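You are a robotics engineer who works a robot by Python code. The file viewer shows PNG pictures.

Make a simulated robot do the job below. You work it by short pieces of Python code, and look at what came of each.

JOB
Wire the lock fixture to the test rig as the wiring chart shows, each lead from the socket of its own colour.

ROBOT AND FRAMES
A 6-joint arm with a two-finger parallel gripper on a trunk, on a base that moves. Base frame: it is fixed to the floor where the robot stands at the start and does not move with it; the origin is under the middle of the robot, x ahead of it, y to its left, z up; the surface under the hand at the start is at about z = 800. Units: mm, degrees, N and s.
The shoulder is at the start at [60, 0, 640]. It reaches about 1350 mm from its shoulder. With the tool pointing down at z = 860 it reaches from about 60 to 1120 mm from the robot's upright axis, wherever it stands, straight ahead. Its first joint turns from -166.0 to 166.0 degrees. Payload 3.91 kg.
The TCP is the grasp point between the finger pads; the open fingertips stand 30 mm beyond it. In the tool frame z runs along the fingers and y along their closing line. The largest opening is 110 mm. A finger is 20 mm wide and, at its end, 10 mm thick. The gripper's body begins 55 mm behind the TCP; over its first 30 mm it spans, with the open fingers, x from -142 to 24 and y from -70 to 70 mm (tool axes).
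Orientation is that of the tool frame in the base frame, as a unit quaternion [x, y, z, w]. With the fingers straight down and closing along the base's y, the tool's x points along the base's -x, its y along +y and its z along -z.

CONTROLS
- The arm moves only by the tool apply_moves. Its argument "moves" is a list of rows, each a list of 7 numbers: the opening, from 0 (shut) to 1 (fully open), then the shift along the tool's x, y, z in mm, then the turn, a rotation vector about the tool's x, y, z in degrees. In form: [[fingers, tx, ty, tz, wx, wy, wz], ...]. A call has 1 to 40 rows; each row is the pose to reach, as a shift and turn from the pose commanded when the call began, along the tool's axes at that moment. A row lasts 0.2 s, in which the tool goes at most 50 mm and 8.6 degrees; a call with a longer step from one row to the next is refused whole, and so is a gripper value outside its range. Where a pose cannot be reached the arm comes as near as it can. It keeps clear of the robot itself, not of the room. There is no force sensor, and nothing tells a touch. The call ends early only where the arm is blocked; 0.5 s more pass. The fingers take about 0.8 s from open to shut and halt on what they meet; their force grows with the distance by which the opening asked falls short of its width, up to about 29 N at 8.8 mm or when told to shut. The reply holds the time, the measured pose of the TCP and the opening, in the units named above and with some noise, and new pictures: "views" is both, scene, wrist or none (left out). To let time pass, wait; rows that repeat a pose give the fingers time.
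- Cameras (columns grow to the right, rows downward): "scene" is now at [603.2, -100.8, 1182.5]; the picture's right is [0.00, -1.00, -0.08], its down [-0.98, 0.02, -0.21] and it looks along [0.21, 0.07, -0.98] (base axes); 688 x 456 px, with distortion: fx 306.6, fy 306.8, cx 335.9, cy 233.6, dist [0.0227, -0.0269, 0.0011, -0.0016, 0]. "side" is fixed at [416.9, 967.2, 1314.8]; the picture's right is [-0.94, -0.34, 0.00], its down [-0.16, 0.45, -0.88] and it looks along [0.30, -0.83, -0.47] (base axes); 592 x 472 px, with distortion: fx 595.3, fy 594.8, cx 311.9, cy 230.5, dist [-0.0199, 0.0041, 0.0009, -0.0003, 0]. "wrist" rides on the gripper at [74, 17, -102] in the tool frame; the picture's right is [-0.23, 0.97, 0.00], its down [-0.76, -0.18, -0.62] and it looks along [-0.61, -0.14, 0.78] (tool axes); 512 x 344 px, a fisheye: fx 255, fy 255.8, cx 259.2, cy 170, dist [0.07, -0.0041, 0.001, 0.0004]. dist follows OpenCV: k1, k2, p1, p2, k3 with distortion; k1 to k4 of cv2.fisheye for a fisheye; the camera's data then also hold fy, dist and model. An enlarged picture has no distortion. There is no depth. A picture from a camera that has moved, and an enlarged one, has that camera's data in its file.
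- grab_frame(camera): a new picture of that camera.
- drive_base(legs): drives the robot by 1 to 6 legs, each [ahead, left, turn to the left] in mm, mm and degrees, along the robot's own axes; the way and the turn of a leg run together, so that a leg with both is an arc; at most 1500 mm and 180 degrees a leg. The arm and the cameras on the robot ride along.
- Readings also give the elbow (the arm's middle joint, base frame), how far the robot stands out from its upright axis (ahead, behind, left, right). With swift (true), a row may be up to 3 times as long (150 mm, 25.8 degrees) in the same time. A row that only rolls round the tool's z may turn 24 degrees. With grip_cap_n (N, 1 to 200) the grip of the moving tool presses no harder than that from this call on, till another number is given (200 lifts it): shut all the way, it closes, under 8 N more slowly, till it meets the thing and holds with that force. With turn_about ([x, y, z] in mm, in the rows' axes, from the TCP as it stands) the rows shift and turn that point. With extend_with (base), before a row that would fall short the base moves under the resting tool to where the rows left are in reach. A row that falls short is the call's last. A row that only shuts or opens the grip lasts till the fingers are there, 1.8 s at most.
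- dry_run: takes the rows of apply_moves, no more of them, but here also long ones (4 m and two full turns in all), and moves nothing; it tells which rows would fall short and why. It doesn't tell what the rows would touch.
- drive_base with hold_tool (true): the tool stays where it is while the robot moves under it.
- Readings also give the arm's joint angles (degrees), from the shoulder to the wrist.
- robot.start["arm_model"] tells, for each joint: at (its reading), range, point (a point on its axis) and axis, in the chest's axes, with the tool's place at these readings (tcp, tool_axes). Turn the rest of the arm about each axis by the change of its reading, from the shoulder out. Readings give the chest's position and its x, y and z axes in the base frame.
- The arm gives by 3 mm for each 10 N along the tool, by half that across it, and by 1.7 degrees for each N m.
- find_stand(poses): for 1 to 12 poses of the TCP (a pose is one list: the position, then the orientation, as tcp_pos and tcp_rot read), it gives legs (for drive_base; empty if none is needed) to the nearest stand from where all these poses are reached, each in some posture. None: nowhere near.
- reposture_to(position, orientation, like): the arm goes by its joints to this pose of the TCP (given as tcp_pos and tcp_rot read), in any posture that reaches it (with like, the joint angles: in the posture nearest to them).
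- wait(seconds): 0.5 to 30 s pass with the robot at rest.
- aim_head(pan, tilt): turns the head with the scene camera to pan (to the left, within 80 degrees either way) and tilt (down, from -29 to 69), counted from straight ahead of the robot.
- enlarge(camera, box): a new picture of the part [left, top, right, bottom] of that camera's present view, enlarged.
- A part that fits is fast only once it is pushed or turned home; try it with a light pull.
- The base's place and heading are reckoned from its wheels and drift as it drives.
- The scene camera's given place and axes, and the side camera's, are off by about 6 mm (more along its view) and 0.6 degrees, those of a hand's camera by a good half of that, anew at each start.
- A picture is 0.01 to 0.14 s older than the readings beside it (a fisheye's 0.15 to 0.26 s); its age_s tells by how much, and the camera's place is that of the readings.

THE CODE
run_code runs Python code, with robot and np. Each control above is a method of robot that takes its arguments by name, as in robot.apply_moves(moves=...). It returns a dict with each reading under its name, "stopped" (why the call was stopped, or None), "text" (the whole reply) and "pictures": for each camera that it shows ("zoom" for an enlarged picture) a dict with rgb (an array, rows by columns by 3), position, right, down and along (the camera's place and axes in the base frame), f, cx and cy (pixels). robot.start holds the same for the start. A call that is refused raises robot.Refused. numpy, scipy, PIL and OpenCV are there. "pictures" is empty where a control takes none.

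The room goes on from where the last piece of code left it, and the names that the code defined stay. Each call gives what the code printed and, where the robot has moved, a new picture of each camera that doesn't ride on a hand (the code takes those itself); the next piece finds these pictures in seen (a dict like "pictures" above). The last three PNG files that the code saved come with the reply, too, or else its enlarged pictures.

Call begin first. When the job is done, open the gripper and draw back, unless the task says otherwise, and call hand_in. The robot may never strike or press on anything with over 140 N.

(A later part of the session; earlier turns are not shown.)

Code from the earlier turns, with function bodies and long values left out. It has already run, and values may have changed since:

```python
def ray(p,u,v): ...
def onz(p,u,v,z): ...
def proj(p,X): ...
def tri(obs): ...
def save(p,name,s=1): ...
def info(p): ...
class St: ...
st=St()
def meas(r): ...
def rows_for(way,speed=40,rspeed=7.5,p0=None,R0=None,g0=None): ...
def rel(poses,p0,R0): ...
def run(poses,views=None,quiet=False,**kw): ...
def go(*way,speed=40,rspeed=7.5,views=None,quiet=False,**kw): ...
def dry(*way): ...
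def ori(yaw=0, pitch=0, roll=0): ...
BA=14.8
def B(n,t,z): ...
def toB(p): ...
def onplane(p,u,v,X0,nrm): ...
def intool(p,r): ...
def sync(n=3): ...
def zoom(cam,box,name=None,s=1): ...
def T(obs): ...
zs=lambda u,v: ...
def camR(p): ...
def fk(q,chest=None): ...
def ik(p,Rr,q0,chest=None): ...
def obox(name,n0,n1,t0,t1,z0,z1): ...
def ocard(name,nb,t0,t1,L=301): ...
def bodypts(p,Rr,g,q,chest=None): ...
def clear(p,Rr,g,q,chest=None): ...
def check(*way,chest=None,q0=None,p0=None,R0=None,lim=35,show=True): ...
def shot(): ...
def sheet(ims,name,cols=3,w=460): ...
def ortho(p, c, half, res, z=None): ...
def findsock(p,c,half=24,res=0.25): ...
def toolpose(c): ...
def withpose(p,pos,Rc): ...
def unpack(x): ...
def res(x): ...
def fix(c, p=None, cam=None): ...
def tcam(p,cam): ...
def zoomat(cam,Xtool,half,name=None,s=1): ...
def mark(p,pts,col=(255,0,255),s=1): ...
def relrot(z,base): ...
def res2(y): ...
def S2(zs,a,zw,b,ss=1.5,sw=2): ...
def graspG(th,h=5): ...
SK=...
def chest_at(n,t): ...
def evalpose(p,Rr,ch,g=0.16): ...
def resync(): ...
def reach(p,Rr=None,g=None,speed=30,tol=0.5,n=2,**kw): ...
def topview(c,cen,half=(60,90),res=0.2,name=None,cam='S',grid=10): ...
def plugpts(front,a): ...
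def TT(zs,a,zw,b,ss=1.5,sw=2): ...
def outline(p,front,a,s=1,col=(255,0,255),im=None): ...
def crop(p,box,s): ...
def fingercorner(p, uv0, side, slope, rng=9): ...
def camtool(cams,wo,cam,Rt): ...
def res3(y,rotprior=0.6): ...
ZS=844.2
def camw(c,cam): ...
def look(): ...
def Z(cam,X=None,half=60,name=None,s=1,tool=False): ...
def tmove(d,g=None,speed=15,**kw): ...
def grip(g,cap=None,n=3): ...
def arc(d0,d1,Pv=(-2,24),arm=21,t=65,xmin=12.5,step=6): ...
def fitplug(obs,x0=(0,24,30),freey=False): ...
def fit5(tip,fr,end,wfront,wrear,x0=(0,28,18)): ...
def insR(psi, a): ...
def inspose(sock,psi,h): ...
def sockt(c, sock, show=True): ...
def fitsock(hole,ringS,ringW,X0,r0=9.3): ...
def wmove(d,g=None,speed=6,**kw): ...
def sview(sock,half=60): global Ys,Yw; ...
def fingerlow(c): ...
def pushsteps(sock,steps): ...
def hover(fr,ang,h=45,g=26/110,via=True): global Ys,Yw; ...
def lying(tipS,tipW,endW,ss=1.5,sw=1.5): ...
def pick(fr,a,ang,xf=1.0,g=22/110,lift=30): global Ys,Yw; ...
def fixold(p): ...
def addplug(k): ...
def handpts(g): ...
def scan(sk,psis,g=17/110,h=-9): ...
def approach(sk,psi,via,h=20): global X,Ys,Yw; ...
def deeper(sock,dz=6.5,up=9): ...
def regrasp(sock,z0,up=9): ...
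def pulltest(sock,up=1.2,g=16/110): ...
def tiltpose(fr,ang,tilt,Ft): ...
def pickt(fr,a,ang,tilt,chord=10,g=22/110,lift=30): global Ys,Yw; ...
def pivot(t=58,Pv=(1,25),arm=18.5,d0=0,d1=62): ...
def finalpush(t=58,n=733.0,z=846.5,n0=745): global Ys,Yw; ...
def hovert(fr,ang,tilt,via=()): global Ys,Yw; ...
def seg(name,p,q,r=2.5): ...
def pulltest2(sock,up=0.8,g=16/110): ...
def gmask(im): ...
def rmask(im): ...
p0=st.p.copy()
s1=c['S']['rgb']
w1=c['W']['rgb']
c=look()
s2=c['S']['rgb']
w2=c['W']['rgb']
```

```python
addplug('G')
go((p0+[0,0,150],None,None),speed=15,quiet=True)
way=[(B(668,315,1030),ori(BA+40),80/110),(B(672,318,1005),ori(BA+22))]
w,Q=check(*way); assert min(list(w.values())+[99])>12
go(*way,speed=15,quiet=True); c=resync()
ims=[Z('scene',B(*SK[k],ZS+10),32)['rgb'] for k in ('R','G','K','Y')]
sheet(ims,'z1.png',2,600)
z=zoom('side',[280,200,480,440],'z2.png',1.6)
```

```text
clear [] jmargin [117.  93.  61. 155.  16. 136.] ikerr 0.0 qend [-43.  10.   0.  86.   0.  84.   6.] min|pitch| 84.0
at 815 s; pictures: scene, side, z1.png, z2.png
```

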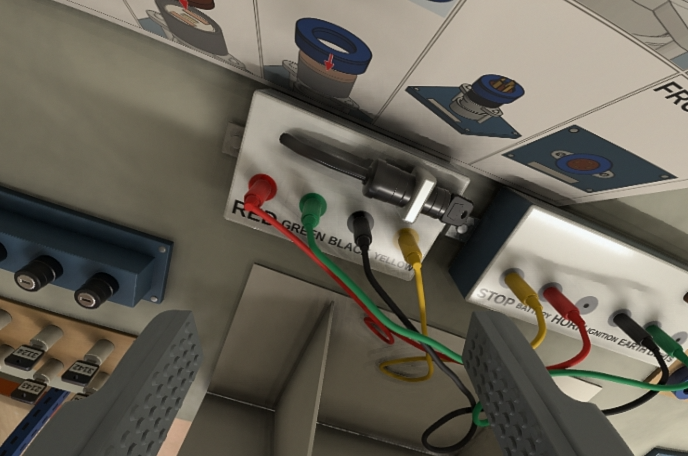

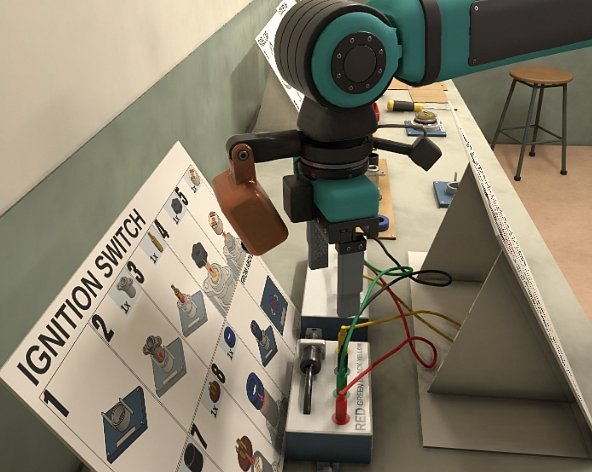

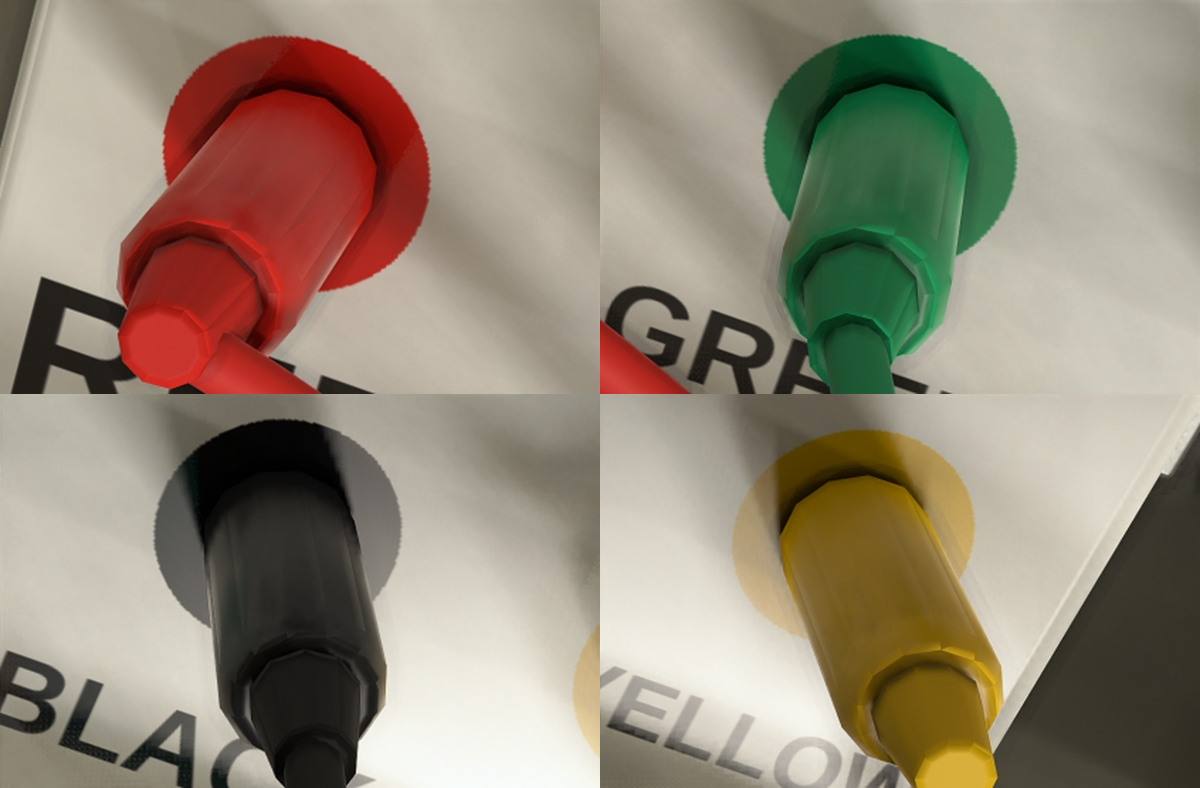

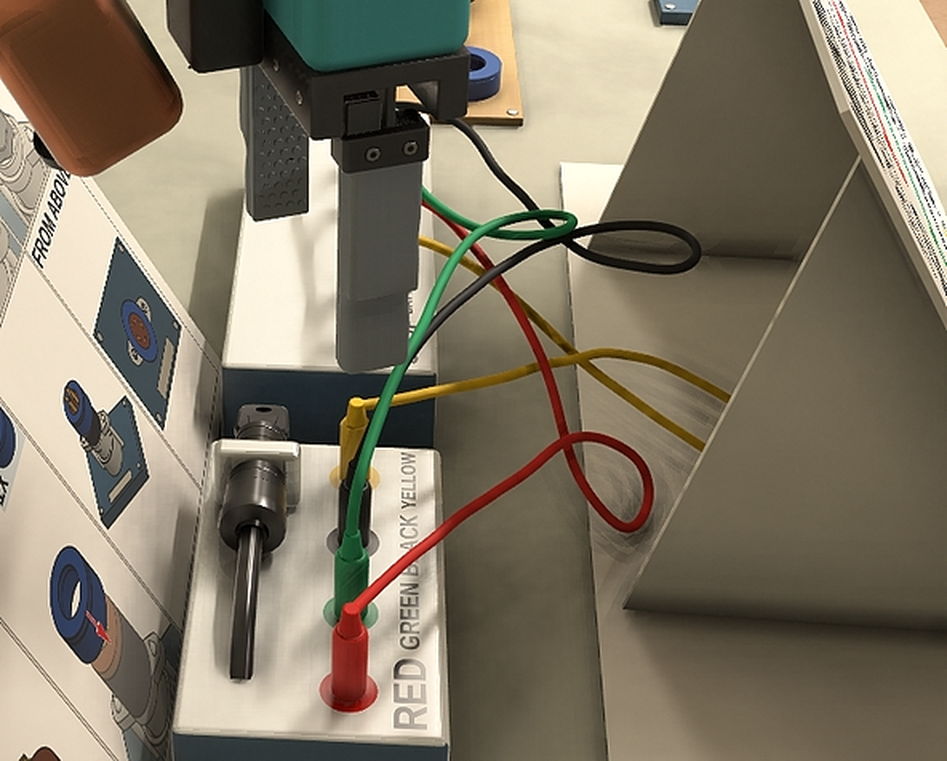

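```python
way=[(B(672,310,1060),ori(BA+15),80/110),(B(690,90,1060),ori(BA)),(B(750,50,1020),ori(BA)),(B(752,50,915),ori(BA),100/110)]
w,Q=check(*way); assert min(list(w.values())+[99])>12
go(*way,speed=25,quiet=True); c=resync()
ims=[]
for k in ('STOP','BATTERY','IGNITION','EARTH'):
    z=Z('scene',B(*SK[k],ZS+8),32); ims.append(z['rgb'])
sheet(ims,'z1.png',2,600)
```

```text
clear [('finger-igncard', 28)] jmargin [121.  88.  53. 164.  25. 159.] ikerr 0.0 qend [-20.  11.   0.  94.   0.  75.   5.] min|pitch| 75.0
at 820 s; pictures: scene, side, z1.png
```

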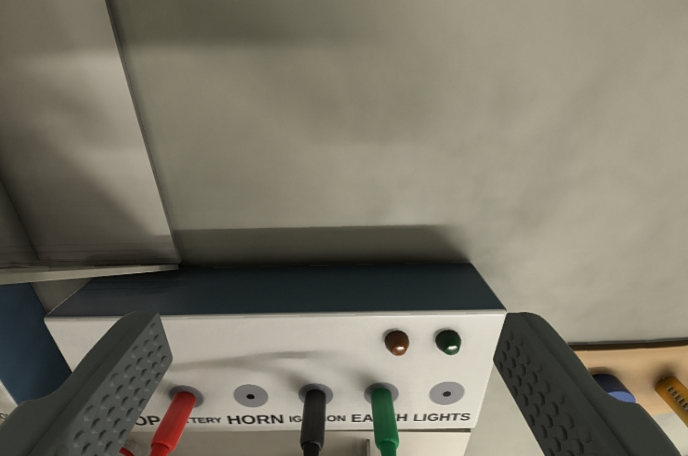

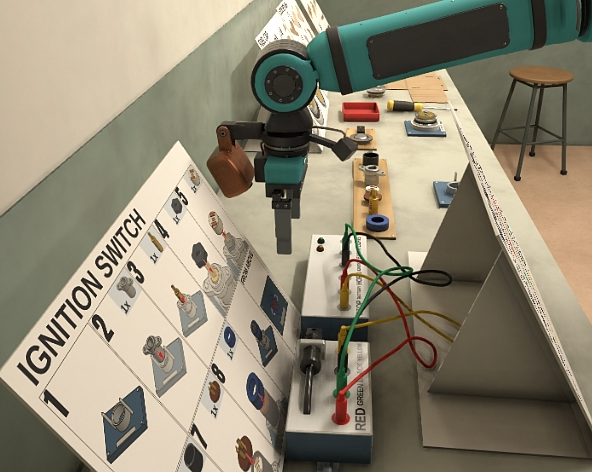

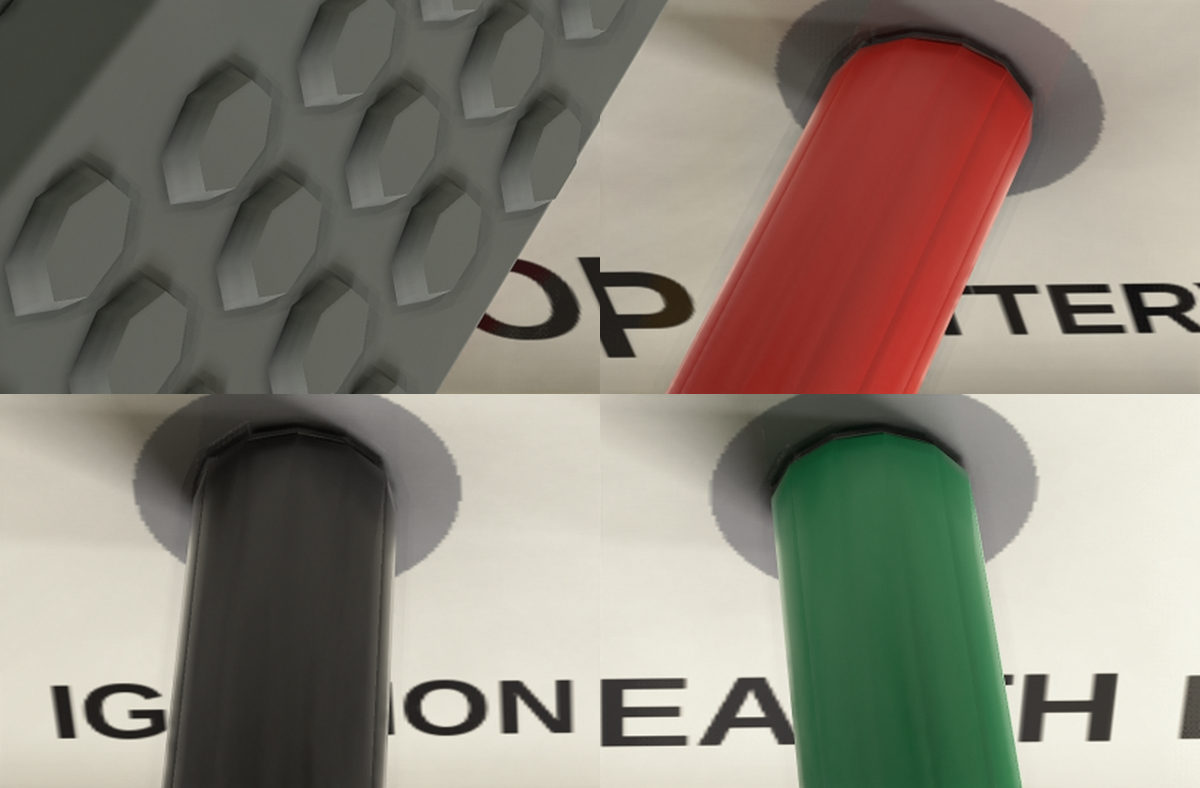

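```python
grip(30/110,n=4); c=look()
a_=Z('scene',B(*SK['STOP'],ZS+4),32)
way=[(B(752,50,1020),ori(BA)),(B(690,60,1120),ori(BA),100/110),(B(660,120,1190),ori(BA))]
w,Q=check(*way); assert min(list(w.values())+[99])>12
go(*way,speed=25,quiet=True); c=resync()
save(a_,'z1.png')
b_=Z('scene',B(640,195,860),170); save(b_,'z2.png',1.7)
s0=robot.start['pictures']['side']['rgb']; s1=robot.grab_frame(camera='side')['pictures']['side']['rgb']
save(np.hstack([s0,s1]),'z3.png',1.2)
```

```text
grip 29.9
clear [] jmargin [136.  88.  54. 164.  12. 159.] ikerr 0.0 qend [-28.   4.   0.  73.   0. 103.  13.] min|pitch| 77.0
at 826 s; pictures: scene, side, z1.png, z2.png, z3.png
```

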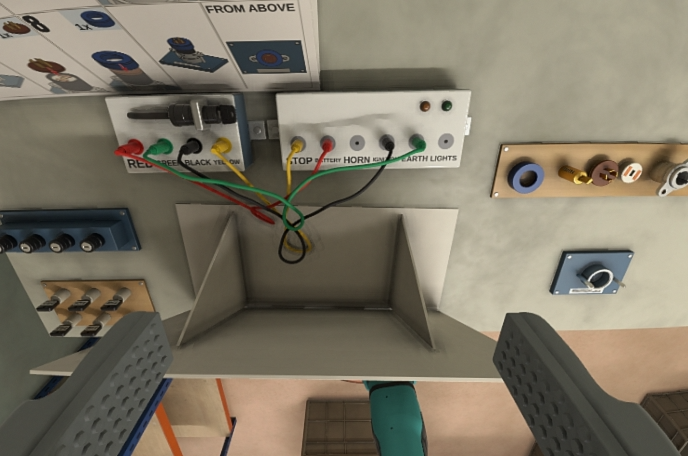

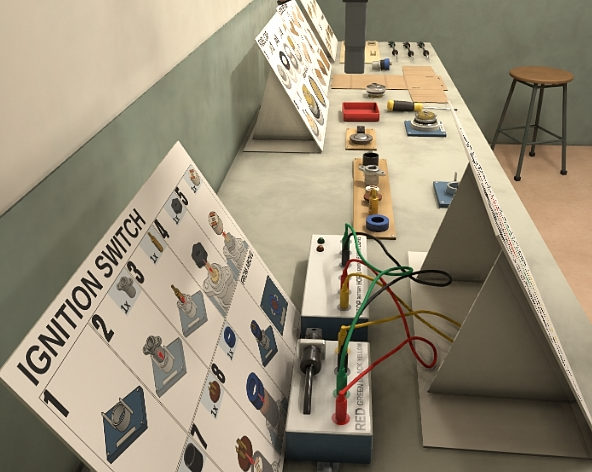

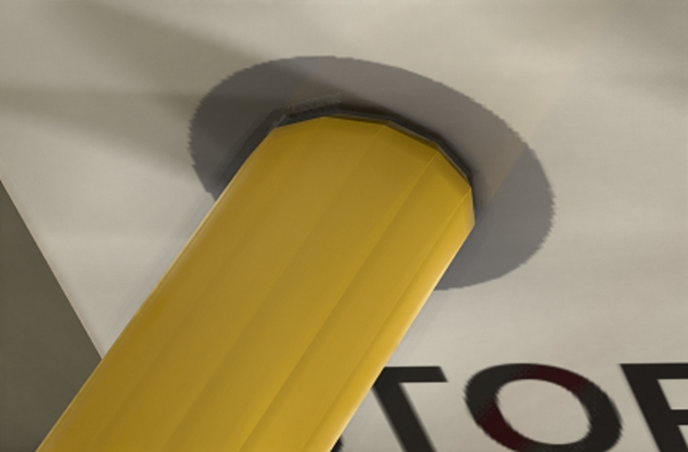

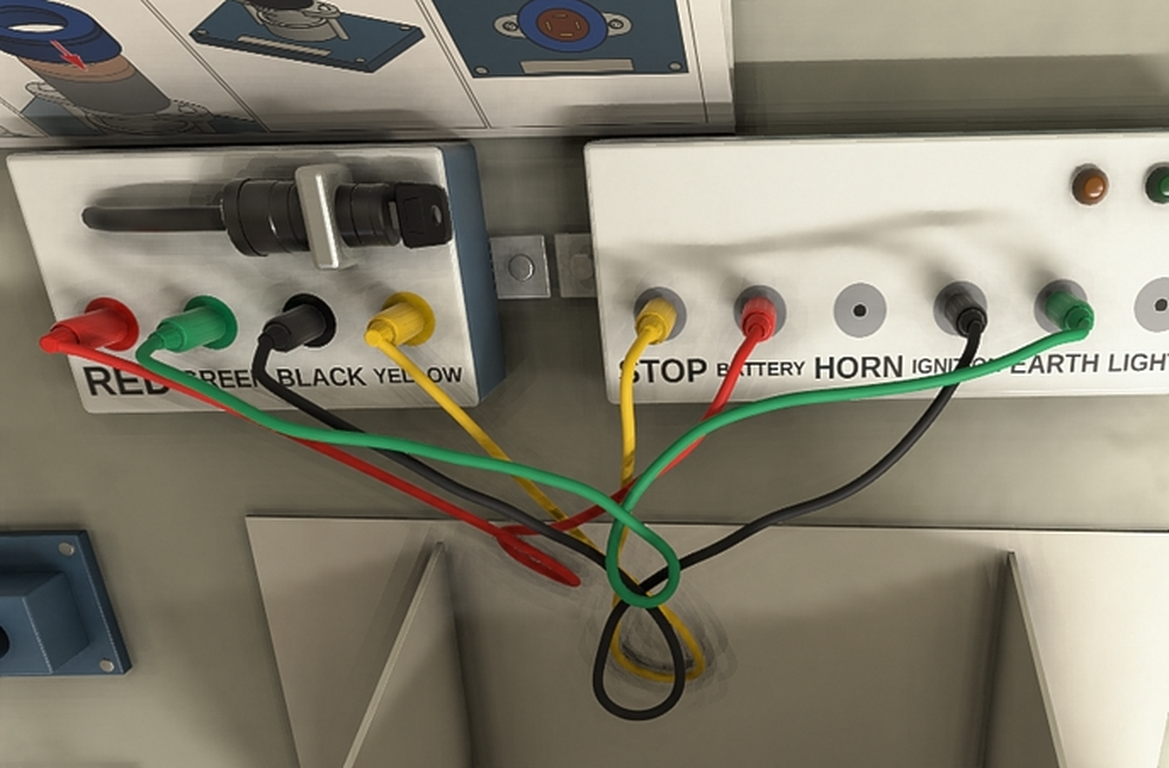

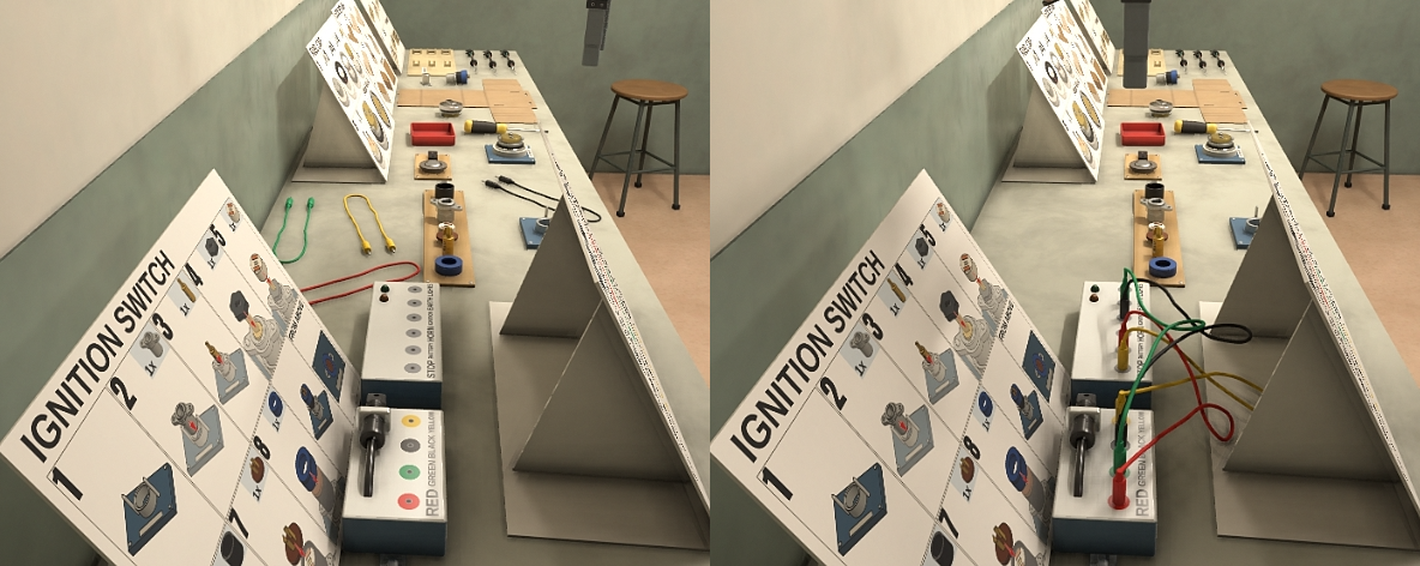

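```python
way=[(B(560,130,1230),ori(BA,10),1.0),(B(430,150,1230),ori(BA,28))]
w,Q=check(*way,lim=70); assert min(list(w.values())+[99])>30
go(*way,speed=25,quiet=True); c=resync()
robot.wait(seconds=2); c=look()
save(Z('scene',B(445,152,930),200),'z1.png',1.6)
z=zoom('side',[280,200,480,440],'z2.png',1.4); print(c['w'])
```

```text
clear [] jmargin [118.  61.  51. 150.  13. 142.] ikerr 0.0 qend [-46. -23.   0.  96. -14.  83.  30.] min|pitch| 83.0
109.8
at 832 s; pictures: scene, side, z1.png, z2.png
```

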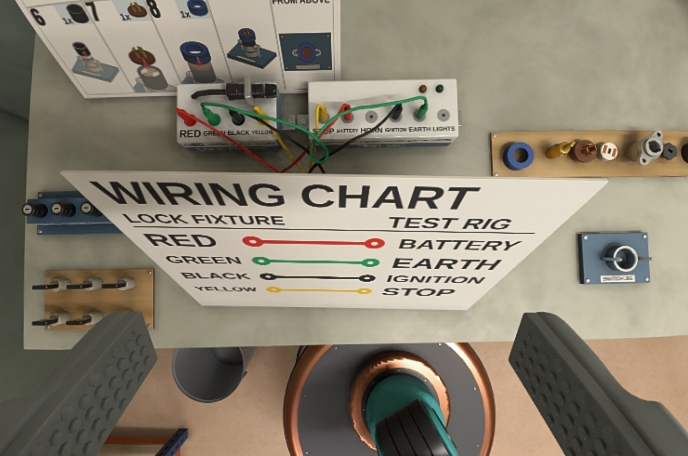

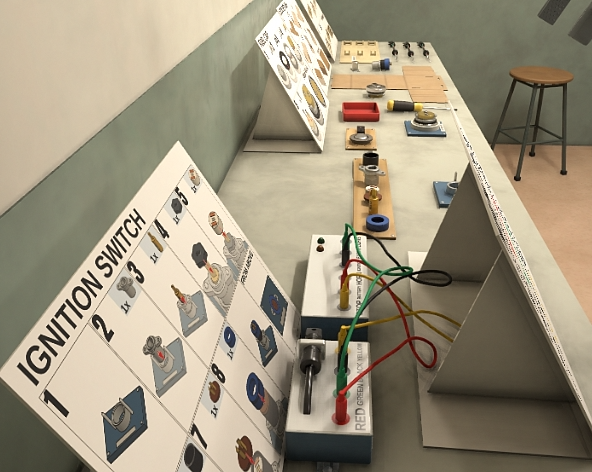

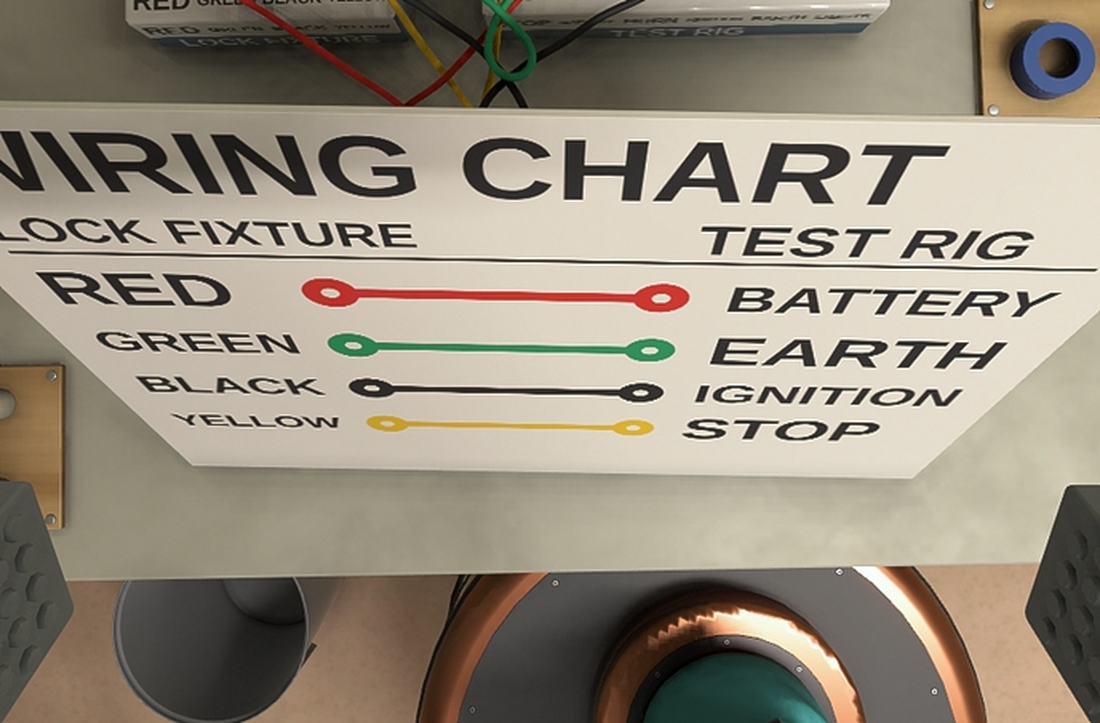

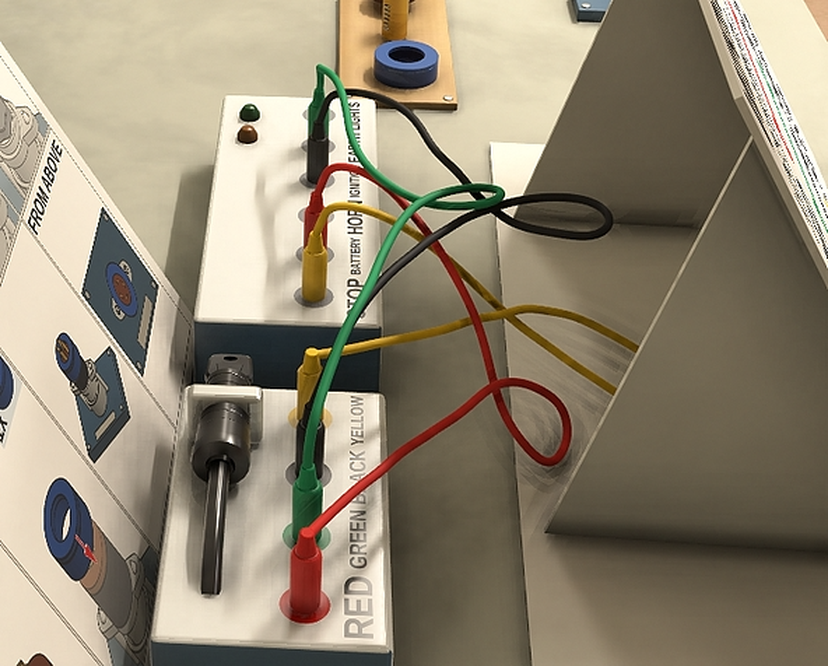

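Request:
hand_in()

```text
Handed in.
```

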